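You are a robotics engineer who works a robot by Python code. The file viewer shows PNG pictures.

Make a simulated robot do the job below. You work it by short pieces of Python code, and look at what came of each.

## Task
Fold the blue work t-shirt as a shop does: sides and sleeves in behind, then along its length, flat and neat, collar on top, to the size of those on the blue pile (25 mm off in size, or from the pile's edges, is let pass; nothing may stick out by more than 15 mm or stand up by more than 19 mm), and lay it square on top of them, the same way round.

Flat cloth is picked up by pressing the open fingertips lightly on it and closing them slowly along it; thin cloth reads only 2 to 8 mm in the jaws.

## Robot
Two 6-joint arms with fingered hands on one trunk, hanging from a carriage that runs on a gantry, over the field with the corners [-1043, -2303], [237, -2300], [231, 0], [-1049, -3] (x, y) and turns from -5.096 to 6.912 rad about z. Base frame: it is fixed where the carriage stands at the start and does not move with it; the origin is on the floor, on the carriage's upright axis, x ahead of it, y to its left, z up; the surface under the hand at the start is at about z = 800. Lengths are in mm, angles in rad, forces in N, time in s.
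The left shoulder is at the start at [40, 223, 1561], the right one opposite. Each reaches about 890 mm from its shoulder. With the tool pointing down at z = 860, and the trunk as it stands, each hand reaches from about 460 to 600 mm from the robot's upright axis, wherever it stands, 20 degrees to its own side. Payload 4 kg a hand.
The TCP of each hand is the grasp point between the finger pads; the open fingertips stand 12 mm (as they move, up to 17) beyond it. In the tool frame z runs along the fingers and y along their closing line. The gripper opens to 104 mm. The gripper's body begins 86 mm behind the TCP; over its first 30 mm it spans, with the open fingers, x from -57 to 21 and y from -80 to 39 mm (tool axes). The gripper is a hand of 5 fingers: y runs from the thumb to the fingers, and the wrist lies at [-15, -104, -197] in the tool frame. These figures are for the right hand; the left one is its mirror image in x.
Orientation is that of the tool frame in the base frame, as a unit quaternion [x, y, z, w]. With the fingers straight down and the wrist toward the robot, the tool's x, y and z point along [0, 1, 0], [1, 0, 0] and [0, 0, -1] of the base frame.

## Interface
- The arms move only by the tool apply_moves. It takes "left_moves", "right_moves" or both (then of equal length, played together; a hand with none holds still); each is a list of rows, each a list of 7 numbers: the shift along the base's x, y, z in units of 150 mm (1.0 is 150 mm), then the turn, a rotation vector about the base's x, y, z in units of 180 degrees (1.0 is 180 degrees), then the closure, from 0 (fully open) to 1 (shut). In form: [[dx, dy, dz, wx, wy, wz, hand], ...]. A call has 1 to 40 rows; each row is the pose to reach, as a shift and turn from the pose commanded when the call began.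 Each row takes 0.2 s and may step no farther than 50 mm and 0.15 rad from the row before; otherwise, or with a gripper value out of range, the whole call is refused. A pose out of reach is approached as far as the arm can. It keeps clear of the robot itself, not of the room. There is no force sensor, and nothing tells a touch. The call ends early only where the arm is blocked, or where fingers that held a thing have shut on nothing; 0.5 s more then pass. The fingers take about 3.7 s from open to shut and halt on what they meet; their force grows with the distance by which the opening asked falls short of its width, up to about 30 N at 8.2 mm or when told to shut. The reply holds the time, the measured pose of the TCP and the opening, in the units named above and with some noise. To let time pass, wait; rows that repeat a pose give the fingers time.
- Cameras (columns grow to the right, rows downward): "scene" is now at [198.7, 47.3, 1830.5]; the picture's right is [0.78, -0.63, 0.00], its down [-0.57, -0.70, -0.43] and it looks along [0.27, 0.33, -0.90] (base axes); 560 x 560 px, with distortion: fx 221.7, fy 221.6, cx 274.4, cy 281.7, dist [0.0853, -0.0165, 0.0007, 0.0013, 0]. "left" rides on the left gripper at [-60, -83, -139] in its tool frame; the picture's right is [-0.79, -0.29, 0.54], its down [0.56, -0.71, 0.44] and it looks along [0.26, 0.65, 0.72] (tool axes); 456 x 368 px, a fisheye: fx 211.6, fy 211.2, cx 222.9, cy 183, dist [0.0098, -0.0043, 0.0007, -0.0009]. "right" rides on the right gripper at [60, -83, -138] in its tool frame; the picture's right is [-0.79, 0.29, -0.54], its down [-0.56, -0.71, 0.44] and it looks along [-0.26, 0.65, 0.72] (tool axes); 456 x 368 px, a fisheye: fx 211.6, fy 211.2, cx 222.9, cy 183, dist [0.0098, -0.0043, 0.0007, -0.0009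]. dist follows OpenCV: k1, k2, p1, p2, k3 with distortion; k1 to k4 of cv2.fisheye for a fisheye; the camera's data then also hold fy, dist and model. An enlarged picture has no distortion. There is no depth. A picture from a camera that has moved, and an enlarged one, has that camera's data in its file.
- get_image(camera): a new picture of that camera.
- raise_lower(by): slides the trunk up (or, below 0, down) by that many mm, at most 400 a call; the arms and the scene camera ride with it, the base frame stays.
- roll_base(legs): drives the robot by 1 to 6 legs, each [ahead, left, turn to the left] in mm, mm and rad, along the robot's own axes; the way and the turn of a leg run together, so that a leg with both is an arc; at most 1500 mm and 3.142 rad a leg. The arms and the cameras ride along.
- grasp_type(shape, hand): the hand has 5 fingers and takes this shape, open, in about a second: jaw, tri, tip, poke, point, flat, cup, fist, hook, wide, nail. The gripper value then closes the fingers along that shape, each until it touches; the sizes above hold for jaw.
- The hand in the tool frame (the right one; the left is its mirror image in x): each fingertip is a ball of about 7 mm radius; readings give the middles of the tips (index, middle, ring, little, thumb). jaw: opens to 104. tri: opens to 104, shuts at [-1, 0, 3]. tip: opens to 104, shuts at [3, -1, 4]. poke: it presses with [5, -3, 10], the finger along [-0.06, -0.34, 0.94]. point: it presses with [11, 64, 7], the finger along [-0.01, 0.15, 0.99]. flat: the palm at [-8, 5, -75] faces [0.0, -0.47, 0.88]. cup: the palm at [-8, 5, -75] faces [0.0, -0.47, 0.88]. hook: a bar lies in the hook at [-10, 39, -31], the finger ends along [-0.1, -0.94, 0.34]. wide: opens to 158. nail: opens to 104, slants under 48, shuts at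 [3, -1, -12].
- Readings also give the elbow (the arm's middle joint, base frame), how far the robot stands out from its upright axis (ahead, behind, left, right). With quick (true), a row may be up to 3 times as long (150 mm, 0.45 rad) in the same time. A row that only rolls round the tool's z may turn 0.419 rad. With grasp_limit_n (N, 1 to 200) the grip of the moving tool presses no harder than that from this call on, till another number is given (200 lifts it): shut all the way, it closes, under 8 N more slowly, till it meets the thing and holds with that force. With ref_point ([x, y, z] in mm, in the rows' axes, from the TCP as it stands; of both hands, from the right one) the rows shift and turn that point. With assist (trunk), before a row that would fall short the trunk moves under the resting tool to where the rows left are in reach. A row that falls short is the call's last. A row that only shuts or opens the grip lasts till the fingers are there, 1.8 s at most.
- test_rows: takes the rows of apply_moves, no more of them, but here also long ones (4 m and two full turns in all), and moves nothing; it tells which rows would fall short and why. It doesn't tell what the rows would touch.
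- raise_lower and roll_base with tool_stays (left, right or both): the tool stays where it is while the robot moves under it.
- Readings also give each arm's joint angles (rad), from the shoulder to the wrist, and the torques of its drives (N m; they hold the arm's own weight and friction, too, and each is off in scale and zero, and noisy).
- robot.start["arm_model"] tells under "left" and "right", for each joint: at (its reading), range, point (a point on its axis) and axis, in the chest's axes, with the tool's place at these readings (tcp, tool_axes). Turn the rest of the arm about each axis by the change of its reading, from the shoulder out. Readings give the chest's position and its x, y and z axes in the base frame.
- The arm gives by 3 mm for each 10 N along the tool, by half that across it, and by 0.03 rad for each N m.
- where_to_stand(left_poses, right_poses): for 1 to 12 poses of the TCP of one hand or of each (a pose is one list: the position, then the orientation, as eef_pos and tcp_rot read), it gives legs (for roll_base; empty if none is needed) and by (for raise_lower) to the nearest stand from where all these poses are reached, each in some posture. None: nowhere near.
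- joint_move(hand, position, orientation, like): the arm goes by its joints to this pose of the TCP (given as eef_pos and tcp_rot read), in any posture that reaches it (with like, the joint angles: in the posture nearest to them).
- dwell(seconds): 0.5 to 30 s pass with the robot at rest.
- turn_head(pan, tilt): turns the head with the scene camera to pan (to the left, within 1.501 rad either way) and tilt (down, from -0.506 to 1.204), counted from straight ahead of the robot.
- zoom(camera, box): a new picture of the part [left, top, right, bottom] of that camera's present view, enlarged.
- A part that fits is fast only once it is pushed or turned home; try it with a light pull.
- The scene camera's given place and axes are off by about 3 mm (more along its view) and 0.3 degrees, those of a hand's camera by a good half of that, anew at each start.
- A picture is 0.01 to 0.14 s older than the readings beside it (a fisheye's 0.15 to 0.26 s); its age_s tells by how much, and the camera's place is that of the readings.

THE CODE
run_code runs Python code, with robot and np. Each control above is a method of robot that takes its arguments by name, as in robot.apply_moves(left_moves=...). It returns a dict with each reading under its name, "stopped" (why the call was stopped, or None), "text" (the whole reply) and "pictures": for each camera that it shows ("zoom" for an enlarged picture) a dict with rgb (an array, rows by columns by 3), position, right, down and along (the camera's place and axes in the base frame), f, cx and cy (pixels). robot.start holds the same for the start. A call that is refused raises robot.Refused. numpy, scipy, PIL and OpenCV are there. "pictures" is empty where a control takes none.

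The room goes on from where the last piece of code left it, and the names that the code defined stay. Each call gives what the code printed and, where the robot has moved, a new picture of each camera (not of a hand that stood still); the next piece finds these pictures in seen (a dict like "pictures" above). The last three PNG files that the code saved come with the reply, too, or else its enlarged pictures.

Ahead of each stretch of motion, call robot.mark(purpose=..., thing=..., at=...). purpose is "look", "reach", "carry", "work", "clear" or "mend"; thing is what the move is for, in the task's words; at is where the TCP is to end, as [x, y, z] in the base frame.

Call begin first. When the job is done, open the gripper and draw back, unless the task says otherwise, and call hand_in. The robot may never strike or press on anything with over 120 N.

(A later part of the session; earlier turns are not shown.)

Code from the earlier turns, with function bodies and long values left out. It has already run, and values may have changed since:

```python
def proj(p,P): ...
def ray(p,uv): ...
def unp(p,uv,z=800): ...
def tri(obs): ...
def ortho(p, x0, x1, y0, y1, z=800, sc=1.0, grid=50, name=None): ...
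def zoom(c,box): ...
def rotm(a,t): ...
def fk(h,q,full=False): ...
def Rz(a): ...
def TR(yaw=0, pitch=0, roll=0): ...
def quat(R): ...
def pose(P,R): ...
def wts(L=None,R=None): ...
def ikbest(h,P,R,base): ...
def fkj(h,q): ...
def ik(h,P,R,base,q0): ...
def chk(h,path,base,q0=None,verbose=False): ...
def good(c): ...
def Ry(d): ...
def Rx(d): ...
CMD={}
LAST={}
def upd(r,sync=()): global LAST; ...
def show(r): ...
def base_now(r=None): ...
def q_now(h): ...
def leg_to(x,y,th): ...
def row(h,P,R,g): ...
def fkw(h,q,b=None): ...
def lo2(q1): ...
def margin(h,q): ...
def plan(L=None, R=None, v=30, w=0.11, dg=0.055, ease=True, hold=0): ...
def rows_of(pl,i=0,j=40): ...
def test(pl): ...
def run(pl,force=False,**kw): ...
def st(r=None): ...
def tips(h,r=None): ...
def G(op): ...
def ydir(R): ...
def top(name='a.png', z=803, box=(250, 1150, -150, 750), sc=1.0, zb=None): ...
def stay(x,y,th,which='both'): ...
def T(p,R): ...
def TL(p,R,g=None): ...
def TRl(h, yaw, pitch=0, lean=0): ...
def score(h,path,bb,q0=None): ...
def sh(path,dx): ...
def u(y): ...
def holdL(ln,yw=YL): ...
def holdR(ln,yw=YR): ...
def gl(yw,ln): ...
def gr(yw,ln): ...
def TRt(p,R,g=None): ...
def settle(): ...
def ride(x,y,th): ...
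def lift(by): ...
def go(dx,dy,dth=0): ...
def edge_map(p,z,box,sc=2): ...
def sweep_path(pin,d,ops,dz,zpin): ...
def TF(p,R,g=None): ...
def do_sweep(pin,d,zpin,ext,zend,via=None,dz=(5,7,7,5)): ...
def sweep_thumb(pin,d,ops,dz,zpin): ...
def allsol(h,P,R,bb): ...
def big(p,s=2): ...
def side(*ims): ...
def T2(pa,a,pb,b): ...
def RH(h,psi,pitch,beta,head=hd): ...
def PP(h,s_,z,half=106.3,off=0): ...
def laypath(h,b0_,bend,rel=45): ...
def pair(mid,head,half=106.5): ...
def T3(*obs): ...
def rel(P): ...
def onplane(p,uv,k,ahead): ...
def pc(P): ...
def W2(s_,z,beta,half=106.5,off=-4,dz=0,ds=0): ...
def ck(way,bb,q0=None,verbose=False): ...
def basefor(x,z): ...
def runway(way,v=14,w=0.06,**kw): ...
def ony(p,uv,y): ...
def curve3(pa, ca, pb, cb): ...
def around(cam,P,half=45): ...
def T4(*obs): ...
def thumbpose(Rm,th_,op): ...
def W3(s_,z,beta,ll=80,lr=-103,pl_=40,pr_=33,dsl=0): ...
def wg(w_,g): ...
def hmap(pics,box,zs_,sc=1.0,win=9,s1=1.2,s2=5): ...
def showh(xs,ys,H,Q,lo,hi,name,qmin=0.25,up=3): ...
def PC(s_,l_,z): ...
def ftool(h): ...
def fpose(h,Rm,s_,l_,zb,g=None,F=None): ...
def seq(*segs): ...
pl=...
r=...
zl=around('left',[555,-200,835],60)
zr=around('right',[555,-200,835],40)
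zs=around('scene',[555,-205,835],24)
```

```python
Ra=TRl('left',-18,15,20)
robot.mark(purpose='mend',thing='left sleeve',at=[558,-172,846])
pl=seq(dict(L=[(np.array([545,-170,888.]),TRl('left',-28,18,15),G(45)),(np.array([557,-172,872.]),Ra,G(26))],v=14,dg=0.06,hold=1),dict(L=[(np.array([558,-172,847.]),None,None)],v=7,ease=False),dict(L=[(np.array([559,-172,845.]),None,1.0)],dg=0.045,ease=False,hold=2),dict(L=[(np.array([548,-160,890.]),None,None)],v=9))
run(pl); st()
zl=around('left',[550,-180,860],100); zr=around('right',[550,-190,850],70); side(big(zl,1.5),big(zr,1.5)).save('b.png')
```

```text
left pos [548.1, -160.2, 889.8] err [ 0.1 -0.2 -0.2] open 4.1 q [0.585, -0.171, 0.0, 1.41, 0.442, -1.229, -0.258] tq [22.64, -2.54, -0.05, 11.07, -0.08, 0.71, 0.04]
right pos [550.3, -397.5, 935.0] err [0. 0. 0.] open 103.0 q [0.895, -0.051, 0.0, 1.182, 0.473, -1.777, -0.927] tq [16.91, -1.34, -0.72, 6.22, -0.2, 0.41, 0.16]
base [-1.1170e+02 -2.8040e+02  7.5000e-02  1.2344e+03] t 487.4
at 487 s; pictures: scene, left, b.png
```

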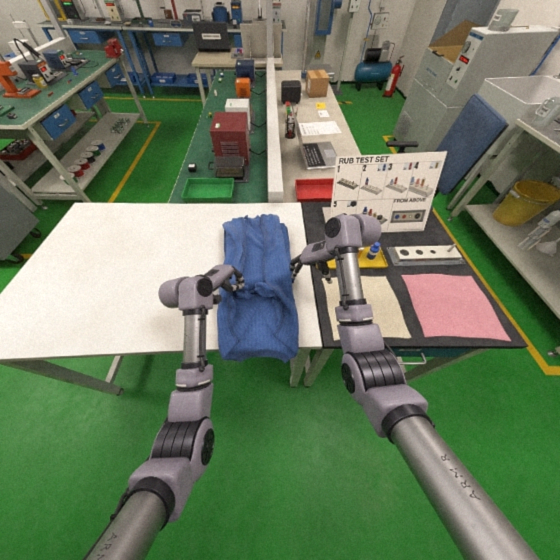

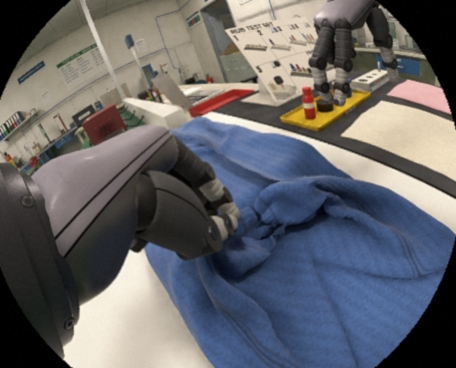

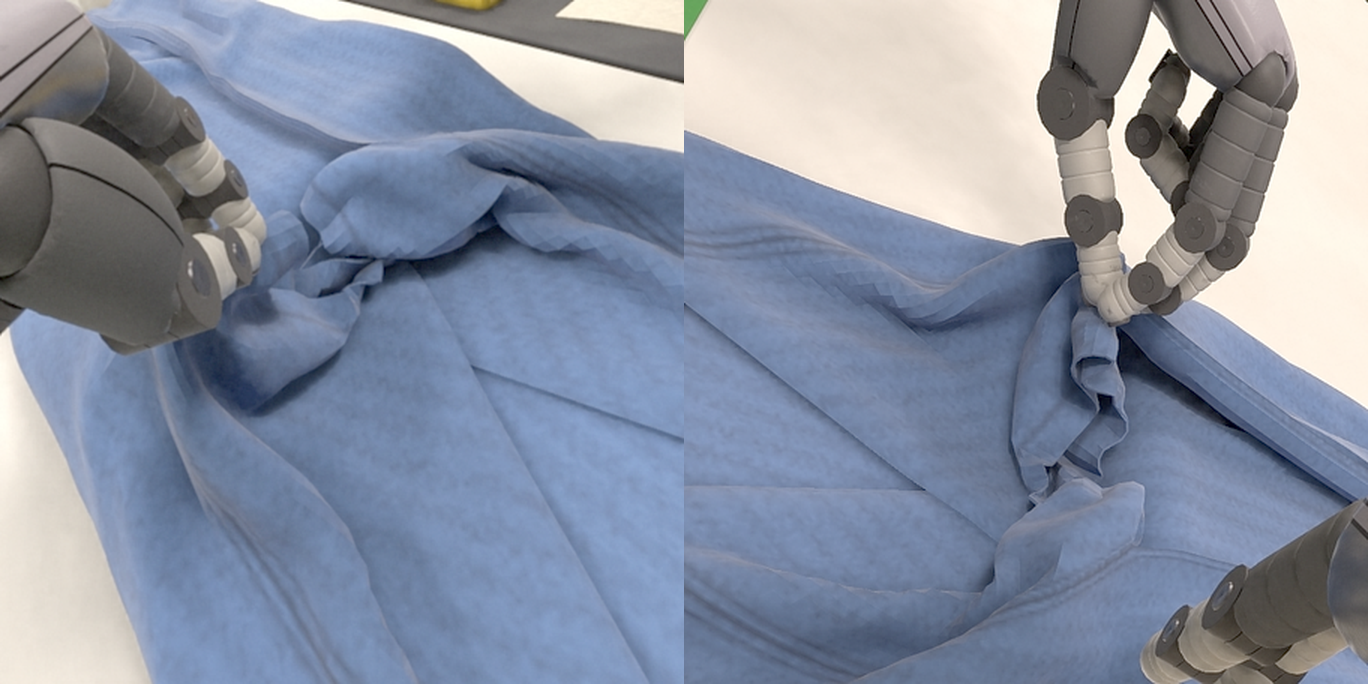

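```python
run(plan(L=[(np.array([535,-138,948.]),TRl('left',-25,15,20),None)],v=10,hold=1)); st()
zl=around('left',[540,-200,850],120); zr=around('right',[530,-190,860],90); side(big(zl,1.5),big(zr,1.5)).save('b.png')
zs=around('scene',[520,-205,835],45); big(zs,1.8).save('c.png')
```

```text
left pos [535.1, -138.2, 948.3] err [ 0.1 -0.2  0.3] open 4.1 q [0.651, -0.087, 0.0, 1.511, 0.59, -1.433, -0.26] tq [22.53, -1.66, -0.03, 10.77, 0.07, 0.83, -0.07]
right pos [550.2, -397.5, 935.0] err [-0.1  0.   0. ] open 103.0 q [0.895, -0.051, 0.0, 1.182, 0.473, -1.777, -0.927] tq [17.16, -1.1, -0.17, 6.25, -0.13, 0.35, 0.21]
base [-1.1180e+02 -2.8040e+02  7.5000e-02  1.2344e+03] t 489.5
at 490 s; pictures: scene, left, b.png, c.png
```

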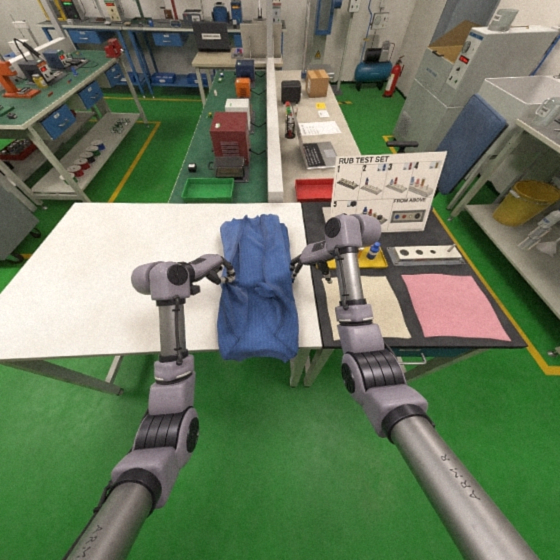

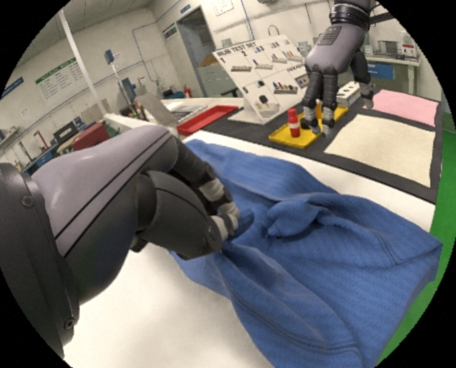

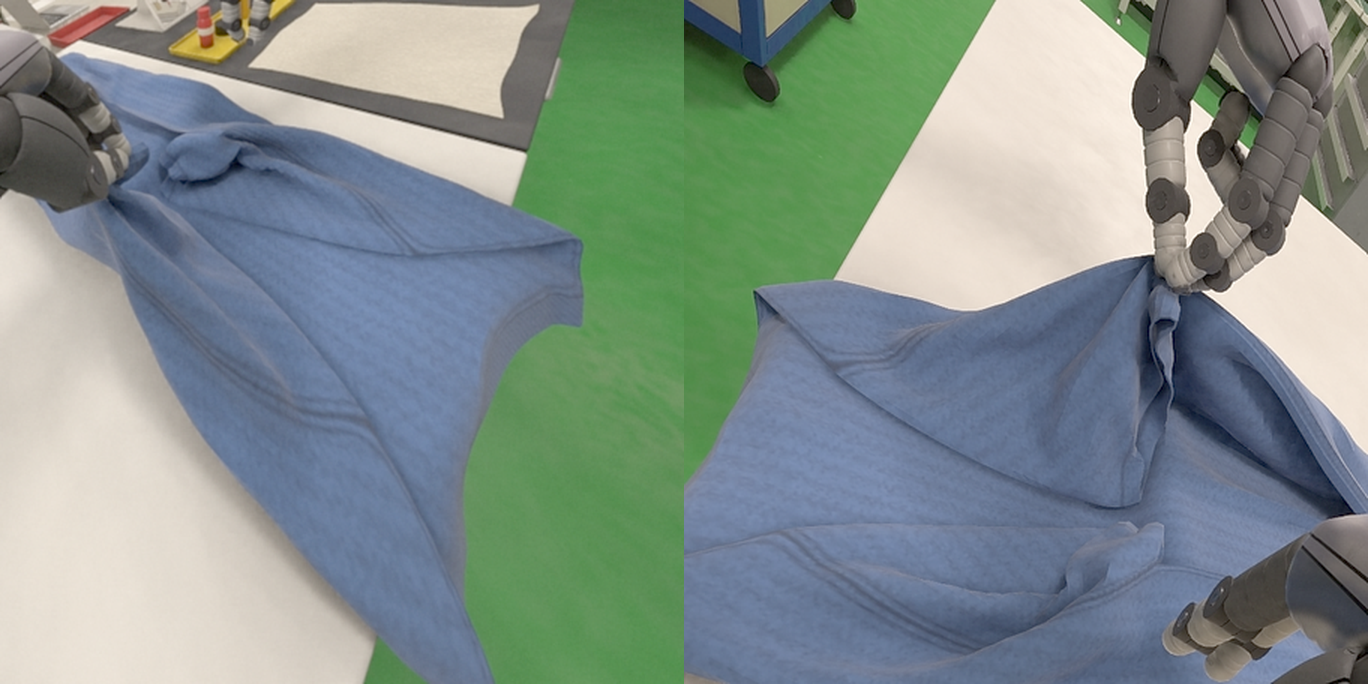

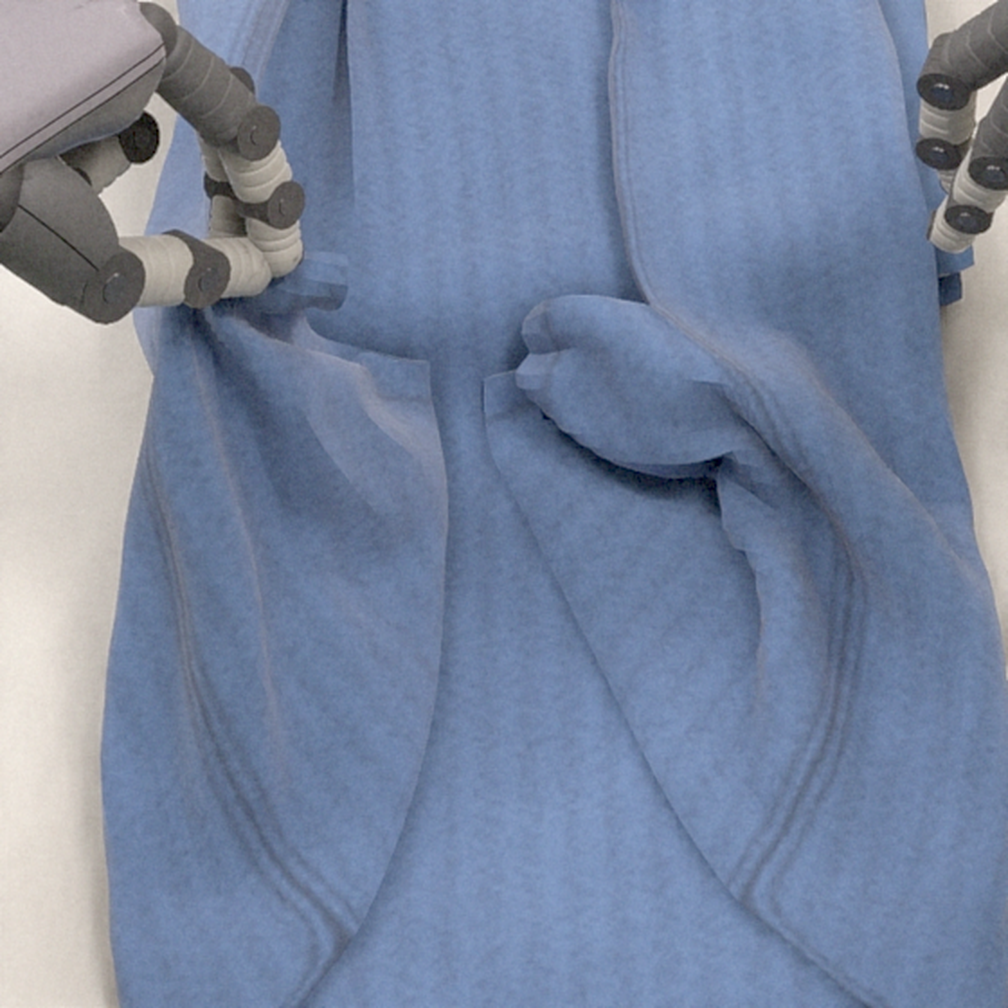

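```python
st()
import inspect
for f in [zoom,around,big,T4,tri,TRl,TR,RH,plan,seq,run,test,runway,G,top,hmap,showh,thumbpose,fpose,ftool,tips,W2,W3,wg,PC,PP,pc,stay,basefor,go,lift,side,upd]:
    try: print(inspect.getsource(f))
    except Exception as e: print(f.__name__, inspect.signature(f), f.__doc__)
```

```text
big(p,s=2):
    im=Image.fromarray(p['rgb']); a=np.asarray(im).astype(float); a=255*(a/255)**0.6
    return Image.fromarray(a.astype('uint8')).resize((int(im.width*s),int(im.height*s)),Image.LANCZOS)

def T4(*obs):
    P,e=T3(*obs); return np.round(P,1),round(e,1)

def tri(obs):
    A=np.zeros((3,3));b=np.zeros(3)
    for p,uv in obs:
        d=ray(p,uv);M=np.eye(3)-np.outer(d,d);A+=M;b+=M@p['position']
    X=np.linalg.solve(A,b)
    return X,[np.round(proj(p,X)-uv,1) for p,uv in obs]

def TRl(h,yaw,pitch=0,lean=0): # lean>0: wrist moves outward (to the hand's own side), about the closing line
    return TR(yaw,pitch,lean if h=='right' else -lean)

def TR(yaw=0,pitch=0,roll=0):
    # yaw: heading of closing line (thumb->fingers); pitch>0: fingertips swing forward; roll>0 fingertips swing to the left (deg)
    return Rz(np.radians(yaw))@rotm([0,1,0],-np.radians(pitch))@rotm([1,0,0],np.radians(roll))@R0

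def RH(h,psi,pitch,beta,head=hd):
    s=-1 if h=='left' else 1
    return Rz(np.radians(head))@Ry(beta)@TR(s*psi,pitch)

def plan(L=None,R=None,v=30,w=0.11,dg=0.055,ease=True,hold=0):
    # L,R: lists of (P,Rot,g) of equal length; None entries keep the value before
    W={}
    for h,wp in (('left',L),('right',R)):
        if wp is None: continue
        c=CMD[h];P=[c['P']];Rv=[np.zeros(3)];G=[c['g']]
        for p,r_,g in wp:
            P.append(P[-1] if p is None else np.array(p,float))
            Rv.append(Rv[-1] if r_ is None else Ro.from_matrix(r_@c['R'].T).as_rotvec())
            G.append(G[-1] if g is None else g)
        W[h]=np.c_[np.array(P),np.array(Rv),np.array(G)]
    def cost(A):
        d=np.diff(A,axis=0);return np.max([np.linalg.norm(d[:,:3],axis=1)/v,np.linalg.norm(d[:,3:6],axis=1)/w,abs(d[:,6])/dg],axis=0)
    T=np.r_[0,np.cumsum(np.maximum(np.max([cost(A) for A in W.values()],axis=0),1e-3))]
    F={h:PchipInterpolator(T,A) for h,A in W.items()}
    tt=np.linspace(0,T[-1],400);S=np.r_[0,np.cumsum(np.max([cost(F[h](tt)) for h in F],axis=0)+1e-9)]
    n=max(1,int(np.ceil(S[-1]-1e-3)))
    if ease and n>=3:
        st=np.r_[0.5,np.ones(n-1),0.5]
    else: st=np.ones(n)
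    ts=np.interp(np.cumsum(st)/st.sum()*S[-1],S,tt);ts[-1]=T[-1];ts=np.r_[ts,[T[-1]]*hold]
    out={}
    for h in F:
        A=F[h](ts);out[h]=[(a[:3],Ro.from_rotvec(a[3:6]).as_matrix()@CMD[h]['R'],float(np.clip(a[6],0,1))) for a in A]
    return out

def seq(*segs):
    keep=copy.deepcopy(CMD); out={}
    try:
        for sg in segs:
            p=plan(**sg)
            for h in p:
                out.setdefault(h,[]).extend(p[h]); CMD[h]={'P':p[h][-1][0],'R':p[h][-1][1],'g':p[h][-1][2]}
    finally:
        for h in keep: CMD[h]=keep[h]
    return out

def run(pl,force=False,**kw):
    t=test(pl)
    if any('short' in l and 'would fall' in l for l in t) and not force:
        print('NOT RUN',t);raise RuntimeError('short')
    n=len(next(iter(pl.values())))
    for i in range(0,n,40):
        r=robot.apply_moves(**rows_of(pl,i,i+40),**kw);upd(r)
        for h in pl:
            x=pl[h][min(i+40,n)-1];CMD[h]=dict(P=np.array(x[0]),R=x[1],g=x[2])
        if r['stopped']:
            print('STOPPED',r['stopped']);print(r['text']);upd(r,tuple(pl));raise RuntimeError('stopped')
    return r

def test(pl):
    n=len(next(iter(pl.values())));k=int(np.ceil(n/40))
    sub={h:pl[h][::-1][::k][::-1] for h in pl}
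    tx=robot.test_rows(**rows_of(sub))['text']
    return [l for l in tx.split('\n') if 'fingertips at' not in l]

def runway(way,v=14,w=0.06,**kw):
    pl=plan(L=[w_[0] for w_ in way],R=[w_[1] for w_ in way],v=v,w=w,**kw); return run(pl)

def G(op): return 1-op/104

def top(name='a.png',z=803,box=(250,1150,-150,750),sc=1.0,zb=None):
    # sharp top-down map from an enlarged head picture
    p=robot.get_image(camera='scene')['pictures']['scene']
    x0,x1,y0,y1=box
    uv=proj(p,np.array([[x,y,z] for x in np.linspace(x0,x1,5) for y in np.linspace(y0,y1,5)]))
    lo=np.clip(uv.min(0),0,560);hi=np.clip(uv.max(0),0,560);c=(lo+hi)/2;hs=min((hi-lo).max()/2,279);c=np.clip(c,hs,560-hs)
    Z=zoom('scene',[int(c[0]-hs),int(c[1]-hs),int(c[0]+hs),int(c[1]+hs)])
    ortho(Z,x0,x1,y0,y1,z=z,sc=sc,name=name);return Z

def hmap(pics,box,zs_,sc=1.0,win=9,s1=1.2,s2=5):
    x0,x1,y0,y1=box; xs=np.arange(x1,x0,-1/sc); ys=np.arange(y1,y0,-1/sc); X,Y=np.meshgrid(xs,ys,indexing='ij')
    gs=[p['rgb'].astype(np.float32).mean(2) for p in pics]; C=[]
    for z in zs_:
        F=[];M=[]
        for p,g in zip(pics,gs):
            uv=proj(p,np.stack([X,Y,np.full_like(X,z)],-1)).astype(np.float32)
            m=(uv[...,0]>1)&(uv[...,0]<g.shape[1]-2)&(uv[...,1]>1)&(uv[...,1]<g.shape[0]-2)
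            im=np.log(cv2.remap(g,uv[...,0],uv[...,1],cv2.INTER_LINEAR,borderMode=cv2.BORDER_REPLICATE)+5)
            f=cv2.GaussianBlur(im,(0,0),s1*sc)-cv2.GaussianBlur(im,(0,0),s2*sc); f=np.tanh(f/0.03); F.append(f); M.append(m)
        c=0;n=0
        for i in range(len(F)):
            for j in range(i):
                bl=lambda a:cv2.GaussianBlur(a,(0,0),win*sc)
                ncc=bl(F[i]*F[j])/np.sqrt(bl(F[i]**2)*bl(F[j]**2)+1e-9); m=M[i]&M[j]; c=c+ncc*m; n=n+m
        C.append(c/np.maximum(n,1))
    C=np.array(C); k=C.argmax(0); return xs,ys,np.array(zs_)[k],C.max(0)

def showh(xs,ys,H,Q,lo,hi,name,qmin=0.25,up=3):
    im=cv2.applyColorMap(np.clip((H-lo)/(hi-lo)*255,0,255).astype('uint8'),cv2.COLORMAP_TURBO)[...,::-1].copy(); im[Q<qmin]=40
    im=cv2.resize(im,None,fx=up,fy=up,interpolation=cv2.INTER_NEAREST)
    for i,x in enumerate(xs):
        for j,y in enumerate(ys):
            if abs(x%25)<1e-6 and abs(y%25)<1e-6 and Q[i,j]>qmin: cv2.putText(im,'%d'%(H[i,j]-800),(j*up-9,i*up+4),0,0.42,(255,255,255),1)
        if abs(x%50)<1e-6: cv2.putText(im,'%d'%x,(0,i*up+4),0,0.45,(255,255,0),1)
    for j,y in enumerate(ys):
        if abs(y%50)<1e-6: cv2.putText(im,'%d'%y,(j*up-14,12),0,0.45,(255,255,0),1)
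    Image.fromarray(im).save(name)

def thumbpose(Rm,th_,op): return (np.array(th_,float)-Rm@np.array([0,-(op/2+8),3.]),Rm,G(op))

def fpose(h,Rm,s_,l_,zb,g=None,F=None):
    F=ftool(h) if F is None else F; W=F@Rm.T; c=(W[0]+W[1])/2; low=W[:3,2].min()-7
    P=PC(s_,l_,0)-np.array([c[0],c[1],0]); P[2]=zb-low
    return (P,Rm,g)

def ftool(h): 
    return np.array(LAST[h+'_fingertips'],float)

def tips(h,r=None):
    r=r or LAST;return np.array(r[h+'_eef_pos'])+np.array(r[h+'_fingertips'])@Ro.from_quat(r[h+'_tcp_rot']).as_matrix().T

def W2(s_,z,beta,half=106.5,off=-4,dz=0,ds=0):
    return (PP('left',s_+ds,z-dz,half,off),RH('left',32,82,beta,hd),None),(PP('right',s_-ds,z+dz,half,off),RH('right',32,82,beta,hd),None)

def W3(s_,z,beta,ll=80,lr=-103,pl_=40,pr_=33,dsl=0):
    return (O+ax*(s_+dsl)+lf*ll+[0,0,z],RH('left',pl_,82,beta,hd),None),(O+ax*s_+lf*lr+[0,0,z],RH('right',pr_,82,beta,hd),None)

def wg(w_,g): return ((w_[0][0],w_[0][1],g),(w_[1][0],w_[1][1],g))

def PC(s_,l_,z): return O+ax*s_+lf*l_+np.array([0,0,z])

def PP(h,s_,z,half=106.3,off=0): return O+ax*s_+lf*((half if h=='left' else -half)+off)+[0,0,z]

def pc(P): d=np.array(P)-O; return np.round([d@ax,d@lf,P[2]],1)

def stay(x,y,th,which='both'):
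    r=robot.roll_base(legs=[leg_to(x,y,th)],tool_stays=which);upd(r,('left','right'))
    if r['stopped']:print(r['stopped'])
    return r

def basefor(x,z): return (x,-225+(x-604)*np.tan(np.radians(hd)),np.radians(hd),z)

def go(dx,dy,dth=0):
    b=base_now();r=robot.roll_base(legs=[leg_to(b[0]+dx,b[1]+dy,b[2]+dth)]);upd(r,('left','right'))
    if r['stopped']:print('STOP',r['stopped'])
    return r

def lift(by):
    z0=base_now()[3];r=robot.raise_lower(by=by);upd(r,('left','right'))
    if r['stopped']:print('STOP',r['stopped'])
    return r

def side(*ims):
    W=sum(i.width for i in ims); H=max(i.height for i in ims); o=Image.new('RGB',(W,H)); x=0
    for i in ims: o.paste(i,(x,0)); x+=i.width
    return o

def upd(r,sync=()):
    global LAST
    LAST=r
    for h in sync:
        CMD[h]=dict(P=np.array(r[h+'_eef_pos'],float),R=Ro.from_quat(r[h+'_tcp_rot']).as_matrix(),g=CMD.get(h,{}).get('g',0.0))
at 490 s; pictures: none, as the robot has not moved
```

```python
print(LAST['left_eef_pos'],LAST['right_eef_pos'],LAST['left_gripper'] if 'left_gripper' in LAST else '',CMD['left']['g'],CMD['right']['g'],base_now())
print([k for k in LAST])
ps=robot.get_image(camera='scene')['pictures']['scene']
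pl_=robot.get_image(camera='left')['pictures']['left']
pr_=robot.get_image(camera='right')['pictures']['right']
zs=around('scene',[560,-230,820],75)
big(zs,1.6).save('a.png')
side(big(pl_,1.8),big(pr_,1.8)).save('b.png')
big(ps,1.6).save('c.png')
```

```text
[535.1, -138.2, 948.3] [550.2, -397.5, 935.0]  1.0 0.0 (-111.8, -280.4, 0.07506925612891596, 1234.4)
['stopped', 'text', 'clock', 'left_eef_pos', 'left_tcp_rot', 'left_opening', 'left_shape', 'left_fingertips', 'left_joint angles', 'left_joint torques', 'left_elbow', 'right_eef_pos', 'right_tcp_rot', 'right_opening', 'right_shape', 'right_fingertips', 'right_joint angles', 'right_joint torques', 'right_elbow', "left joints allow a turn about the tool's z of", 'trunk travel left (down, up)', 'robot x, y, heading', 'stands out', 'chest position', 'chest axes', 'head pan, tilt', 'pictures']
at 490 s; pictures: a.png, b.png, c.png
```

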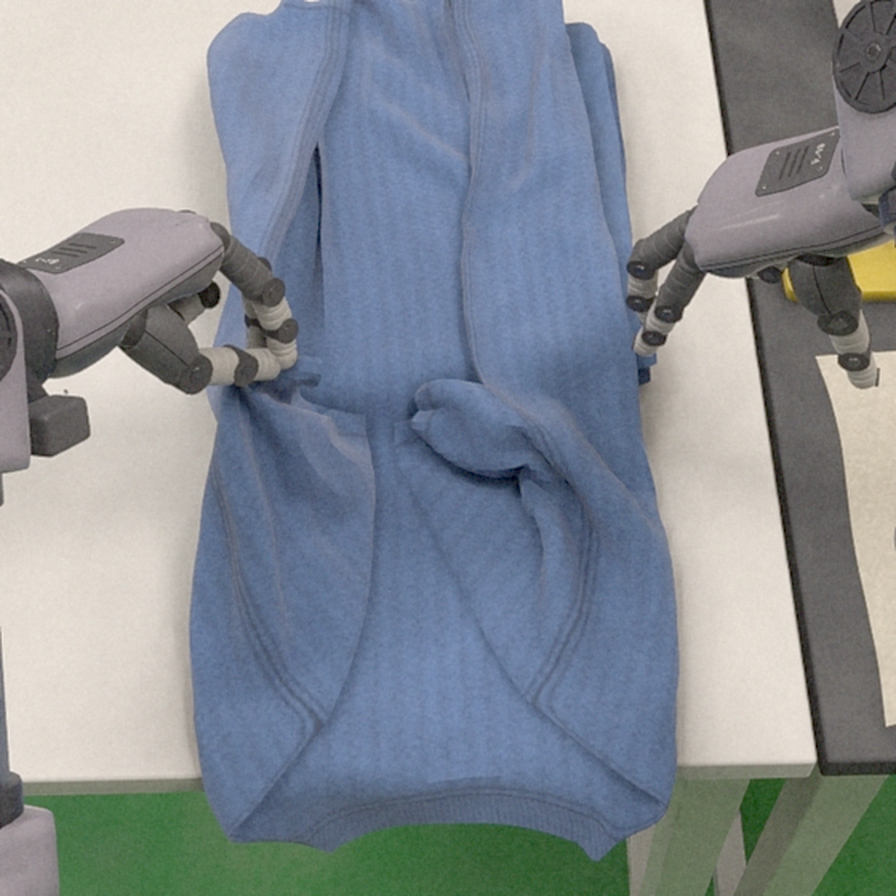

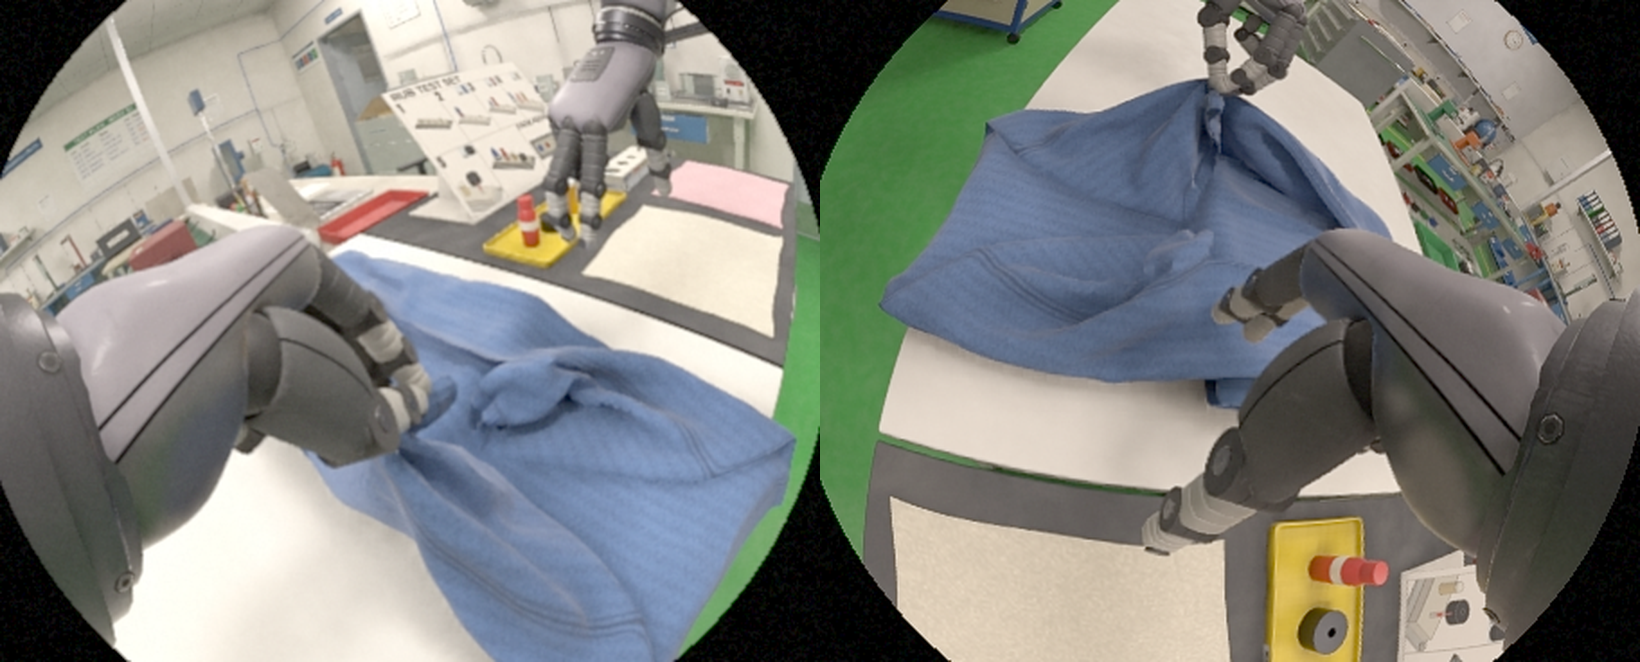

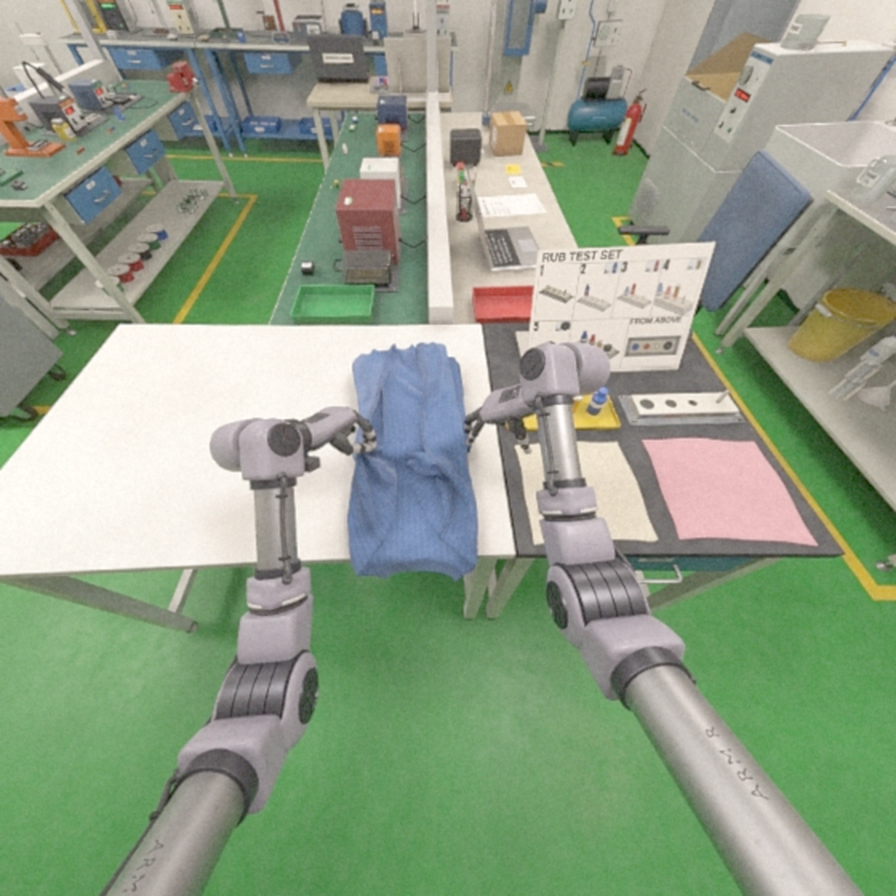

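```python
C0=[575,-225,835]
zs=around('scene',C0,47); zl=around('left',C0,60); zr=around('right',C0,60)
big(zs,1.7).save('a.png'); big(zl,2).save('b.png'); big(zr,2).save('c.png')
print(zs['rgb'].shape,zl['rgb'].shape,zr['rgb'].shape)
```

```text
(560, 560, 3) (456, 456, 3) (456, 456, 3)
at 490 s; pictures: a.png, b.png, c.png
```

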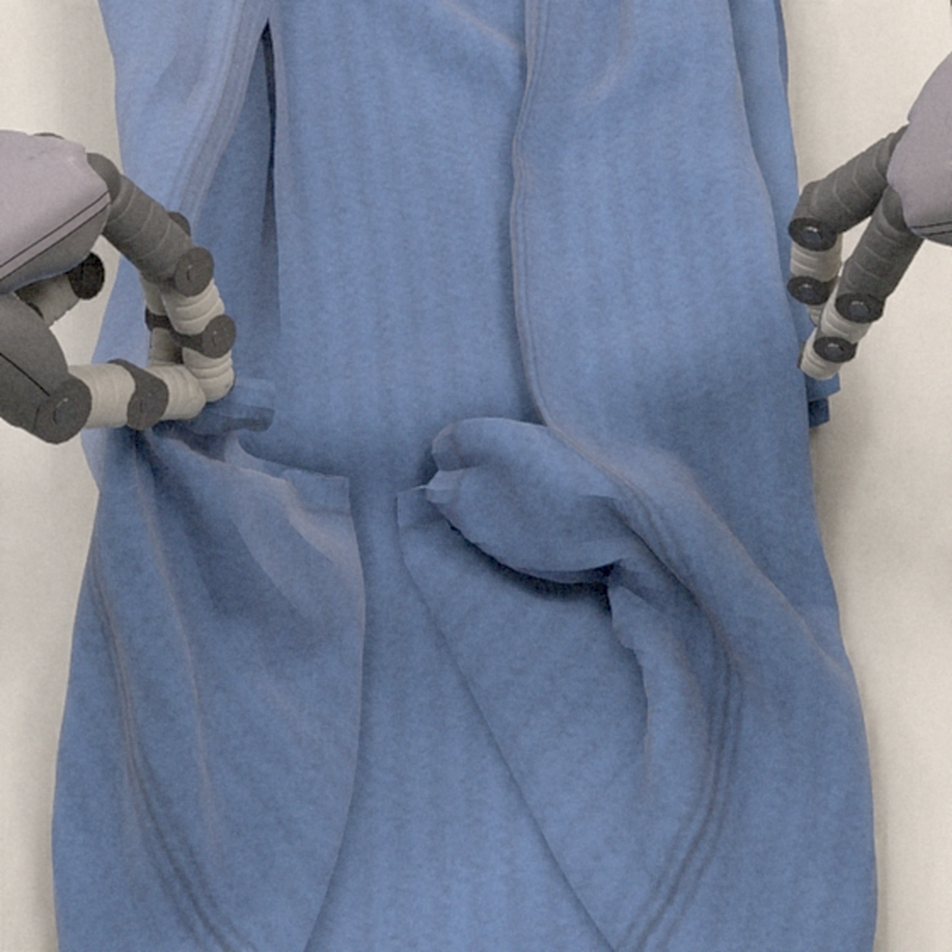

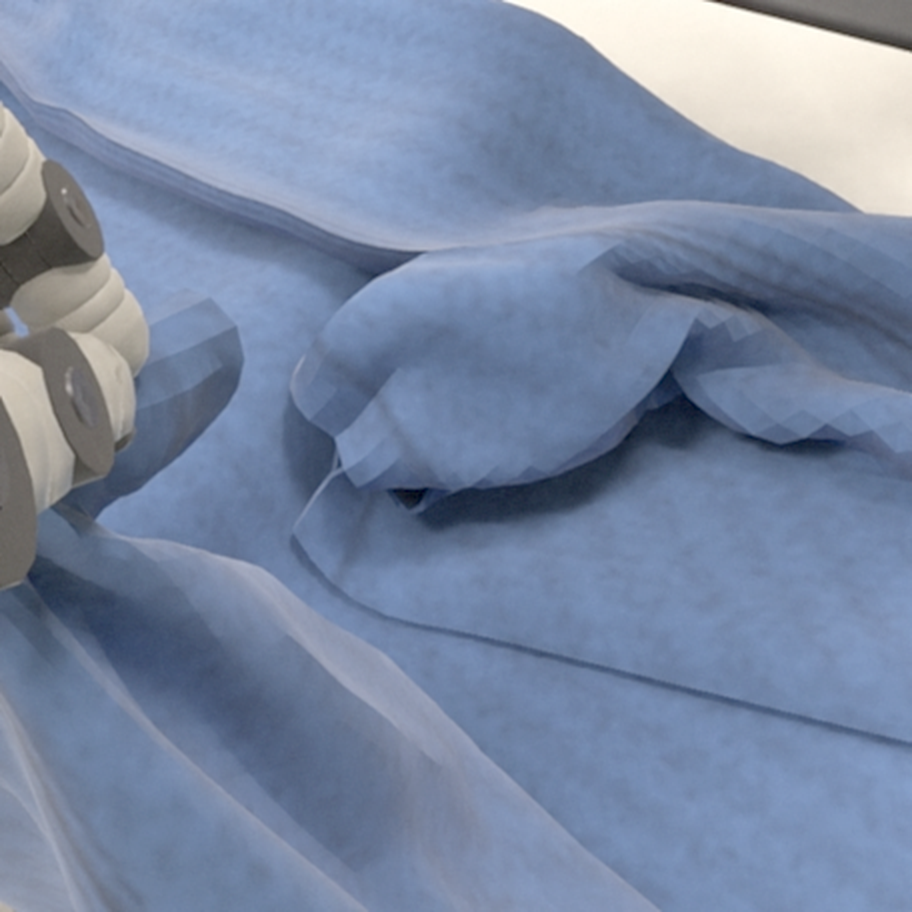

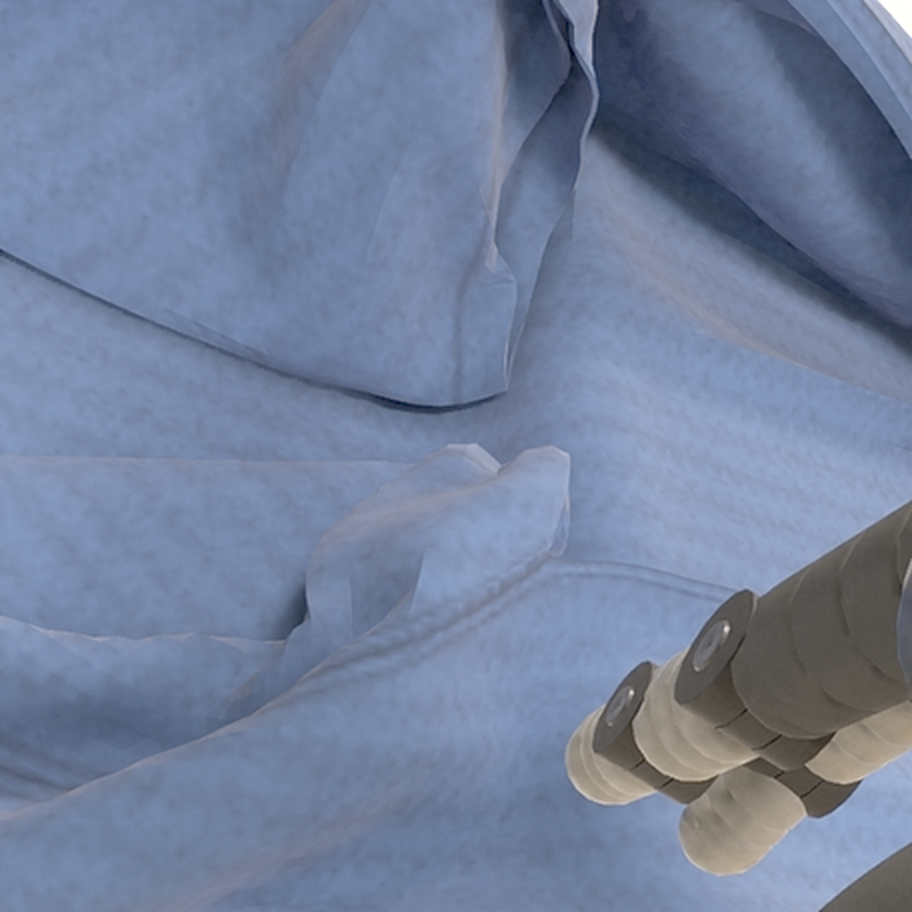

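```python
print('top corner',T4((zs,(398,492),1.7),(zl,(293,537),2)))
print('mid cuff',T4((zs,(428,487),1.7),(zl,(338,468),2)))
print('cuff2',T4((zs,(432,450),1.7),(zl,(292,385),2),(zr,(555,450),2)))
print('left top corner',T4((zs,(349,478),1.7),(zr,(508,388),2)))
for uv in [(402,545),(430,615),(480,710),(540,825),(600,925)]:
    print(uv,[np.round(unp(zs,np.array(uv)/1.7,z),0) for z in (808,)])
zl2=around('left',[520,-240,815],90); zr2=around('right',[520,-240,815],90); zs2=around('scene',[520,-240,815],47)
xs,ys,H,Q=hmap([zs2,zl2,zr2],(420,640,-330,-150),np.arange(796,880,1.0),win=6)
showh(xs,ys,H,Q,800,870,'a.png',up=4)
```

```text
top corner (array([ 584. , -194.4,  815.6]), np.float64(2.4))
mid cuff (array([ 577. , -207. ,  831.4]), np.float64(0.1))
cuff2 (array([ 587.4, -209.6,  846.1]), np.float64(5.6))
left top corner (array([ 583.4, -177.6,  828.4]), np.float64(0.4))
(402, 545) [array([ 567., -196.,  808.])]
(430, 615) [array([ 537., -207.,  808.])]
(480, 710) [array([ 498., -226.,  808.])]
(540, 825) [array([ 453., -247.,  808.])]
(600, 925) [array([ 417., -267.,  808.])]
at 490 s; pictures: a.png
```

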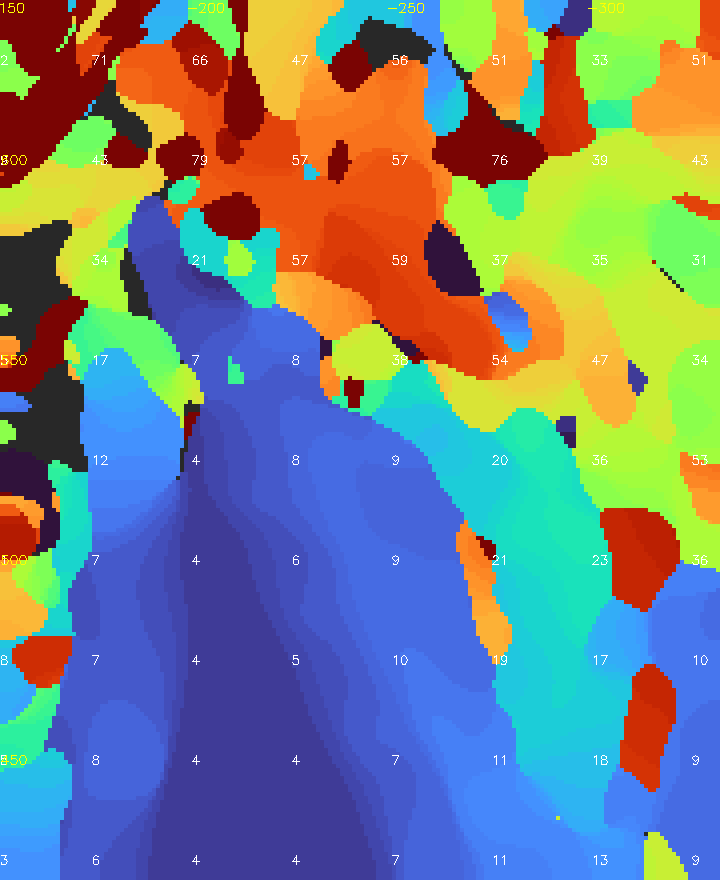

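```python
print(np.round(ftool('right'),0)); print(np.round(ftool('left'),0))
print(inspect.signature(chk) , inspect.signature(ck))
for yaw in (70,80,90):
  for pit in (0,8):
    pl=seq(dict(R=[((545,-260,900),TR(yaw,pit),G(44)),((545,-208,850),None,None),((545,-208,815),None,None)]),dict(R=[((525,-185,845),TR(yaw+8,pit+15),1),((503,-160,825),TR(min(yaw+15,92),pit+25),1)]))
    print(yaw,pit,test(pl))
```

```text
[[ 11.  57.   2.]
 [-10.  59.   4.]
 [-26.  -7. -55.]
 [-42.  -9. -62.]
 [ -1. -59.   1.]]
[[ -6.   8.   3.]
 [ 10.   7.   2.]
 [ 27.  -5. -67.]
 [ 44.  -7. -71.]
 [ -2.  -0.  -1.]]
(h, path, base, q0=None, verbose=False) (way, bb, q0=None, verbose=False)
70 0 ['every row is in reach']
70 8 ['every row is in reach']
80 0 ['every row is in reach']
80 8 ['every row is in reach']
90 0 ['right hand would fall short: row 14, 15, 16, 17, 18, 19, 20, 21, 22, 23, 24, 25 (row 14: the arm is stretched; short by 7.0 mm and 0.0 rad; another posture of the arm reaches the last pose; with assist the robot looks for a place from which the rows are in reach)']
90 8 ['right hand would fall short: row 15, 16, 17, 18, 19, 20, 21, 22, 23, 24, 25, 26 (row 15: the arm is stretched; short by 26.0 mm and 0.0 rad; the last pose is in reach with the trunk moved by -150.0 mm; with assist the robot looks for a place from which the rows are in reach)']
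at 490 s; pictures: scene
```

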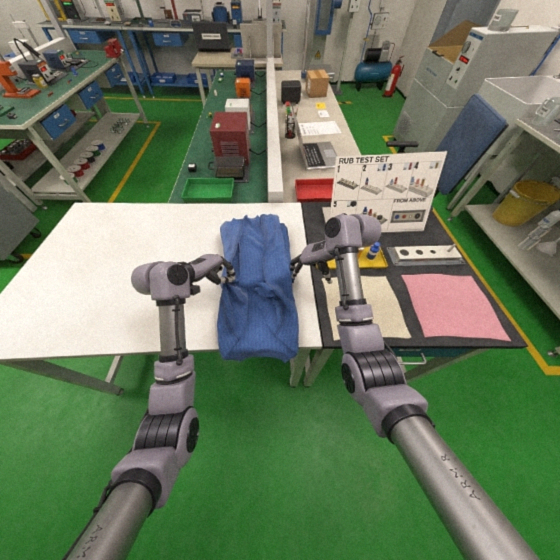

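```python
robot.mark(purpose='reach',thing="t-shirt's right sleeve",at=[543,-209,815])
pl=plan(L=[((528,-100,950),None,None),((522,-78,945),None,None)],R=[((545,-270,915),TR(78,0),G(60)),((543,-211,850),TR(80,0),G(44))],v=25)
r=run(pl); st()
print(np.round(tips('right'),0),LAST['right_opening'])
zs=around('scene',[545,-190,815],55); zl=around('left',[545,-200,815],70); zr=around('right',[545,-200,815],70)
big(zs,1.7).save('a.png'); side(big(zl,1.8),big(zr,1.8)).save('b.png')
```

```text
left pos [521.6, -78.5, 944.6] err [-0.4 -0.5 -0.4] open 3.9 q [0.621, 0.07, 0.0, 1.552, 0.745, -1.445, -0.257] tq [23.07, 0.37, 0.02, 10.84, -0.06, 0.75, -0.01]
right pos [543.1, -211.5, 849.9] err [ 0.1 -0.5 -0.1] open 42.6 q [0.997, -0.316, 0.0, 0.646, 0.396, -1.354, -1.105] tq [16.97, -5.21, 0.25, 6.1, -0.17, 0.21, 0.25]
base [-1.1180e+02 -2.8050e+02  7.5000e-02  1.2344e+03] t 492.8
[[ 540. -181.  845.]
 [ 557. -187.  846.]
 [ 567. -223.  905.]
 [ 582. -228.  912.]
 [ 538. -239.  847.]] 42.6
at 493 s; pictures: scene, right, left, a.png, b.png
```

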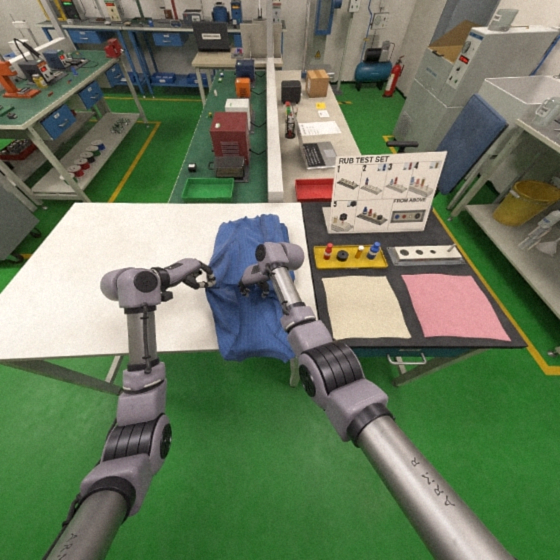

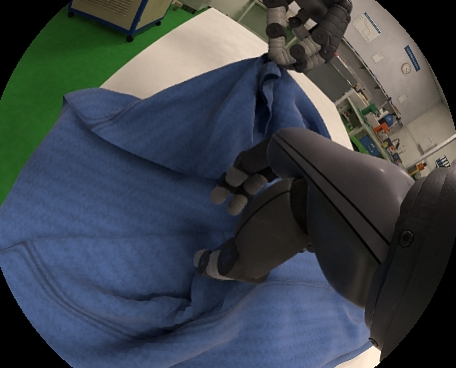

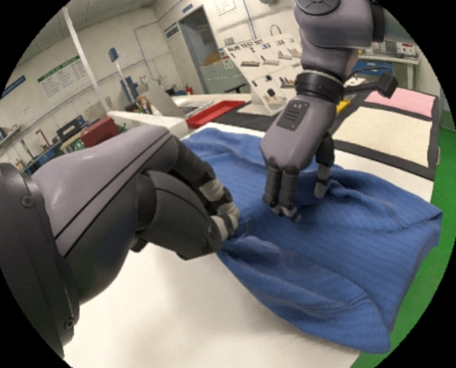

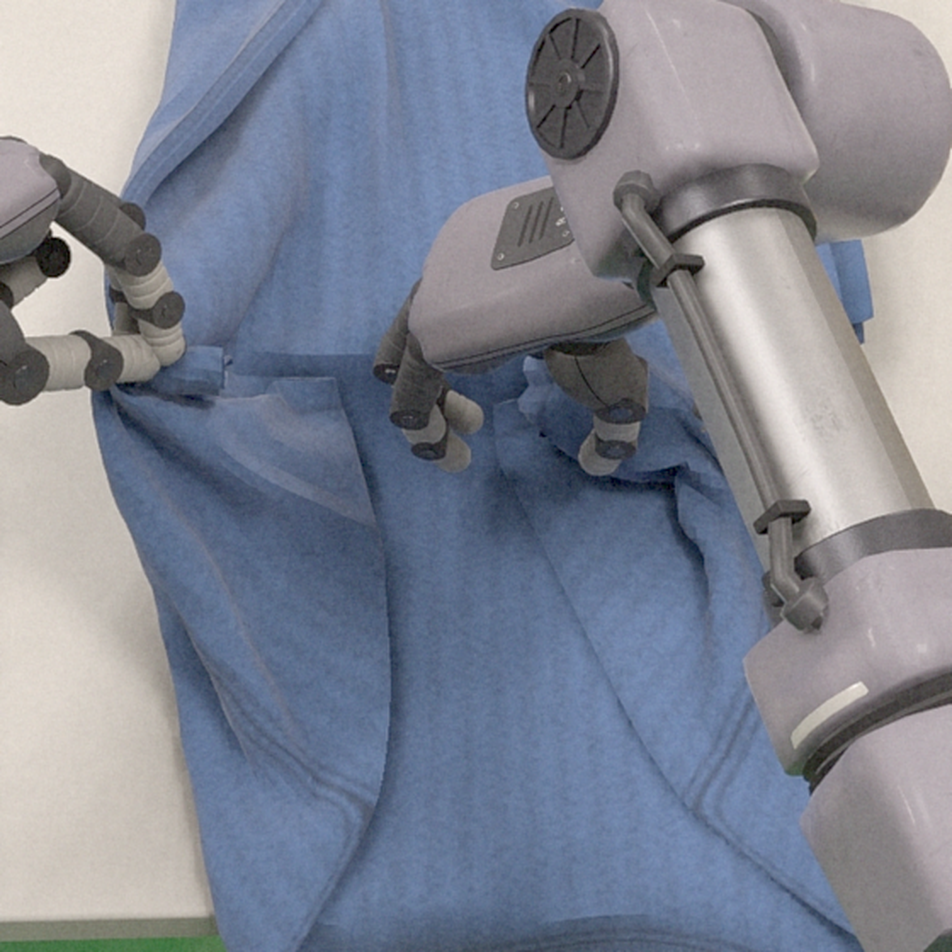

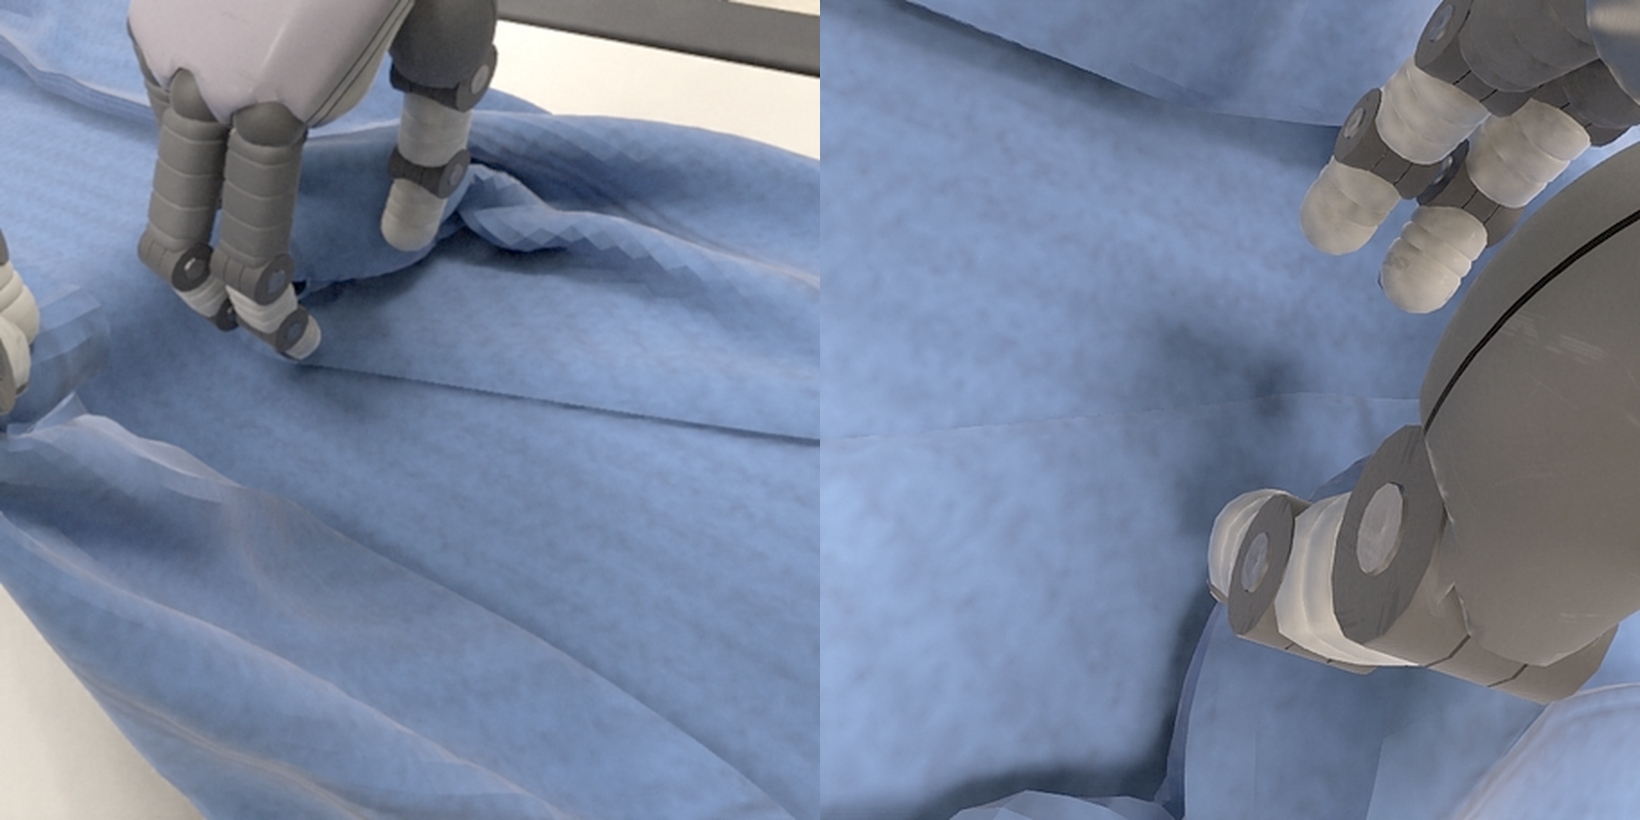

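```python
robot.mark(purpose='reach',thing="t-shirt's right sleeve",at=[543,-215,814])
pl=seq(dict(R=[((543,-215,830),None,None),((543,-215,814),None,None)],v=12),dict(R=[(None,None,1.0)],dg=0.05,hold=2))
r=run(pl); print(LAST['right_opening'],np.round(tips('right'),0))
robot.mark(purpose='work',thing="t-shirt's right sleeve",at=[535,-200,835])
r=run(plan(R=[((535,-200,835),TR(83,6),None)],v=10)); st()
zs=around('scene',[545,-200,815],55); zl=around('left',[545,-200,815],70); zr=around('right',[540,-200,815],80)
big(zs,1.7).save('a.png'); side(big(zl,1.8),big(zr,1.8)).save('b.png')
```

```text
4.6 [[ 539. -204.  812.]
 [ 553. -211.  813.]
 [ 569. -225.  880.]
 [ 584. -229.  884.]
 [ 542. -216.  814.]]
left pos [521.7, -78.7, 944.8] err [-0.3 -0.7 -0.2] open 3.9 q [0.623, 0.07, 0.0, 1.552, 0.745, -1.447, -0.257] tq [22.26, 0.47, 0.12, 11.0, -0.04, 0.78, -0.01]
right pos [535.2, -200.2, 835.0] err [ 0.2 -0.2  0. ] open 3.2 q [0.963, -0.293, 0.0, 0.649, 0.524, -1.33, -1.208] tq [16.47, -5.36, 0.14, 6.33, 0.28, 0.18, 0.21]
base [-1.1180e+02 -2.8060e+02  7.5000e-02  1.2344e+03] t 498.4
at 499 s; pictures: scene, right, a.png, b.png
```

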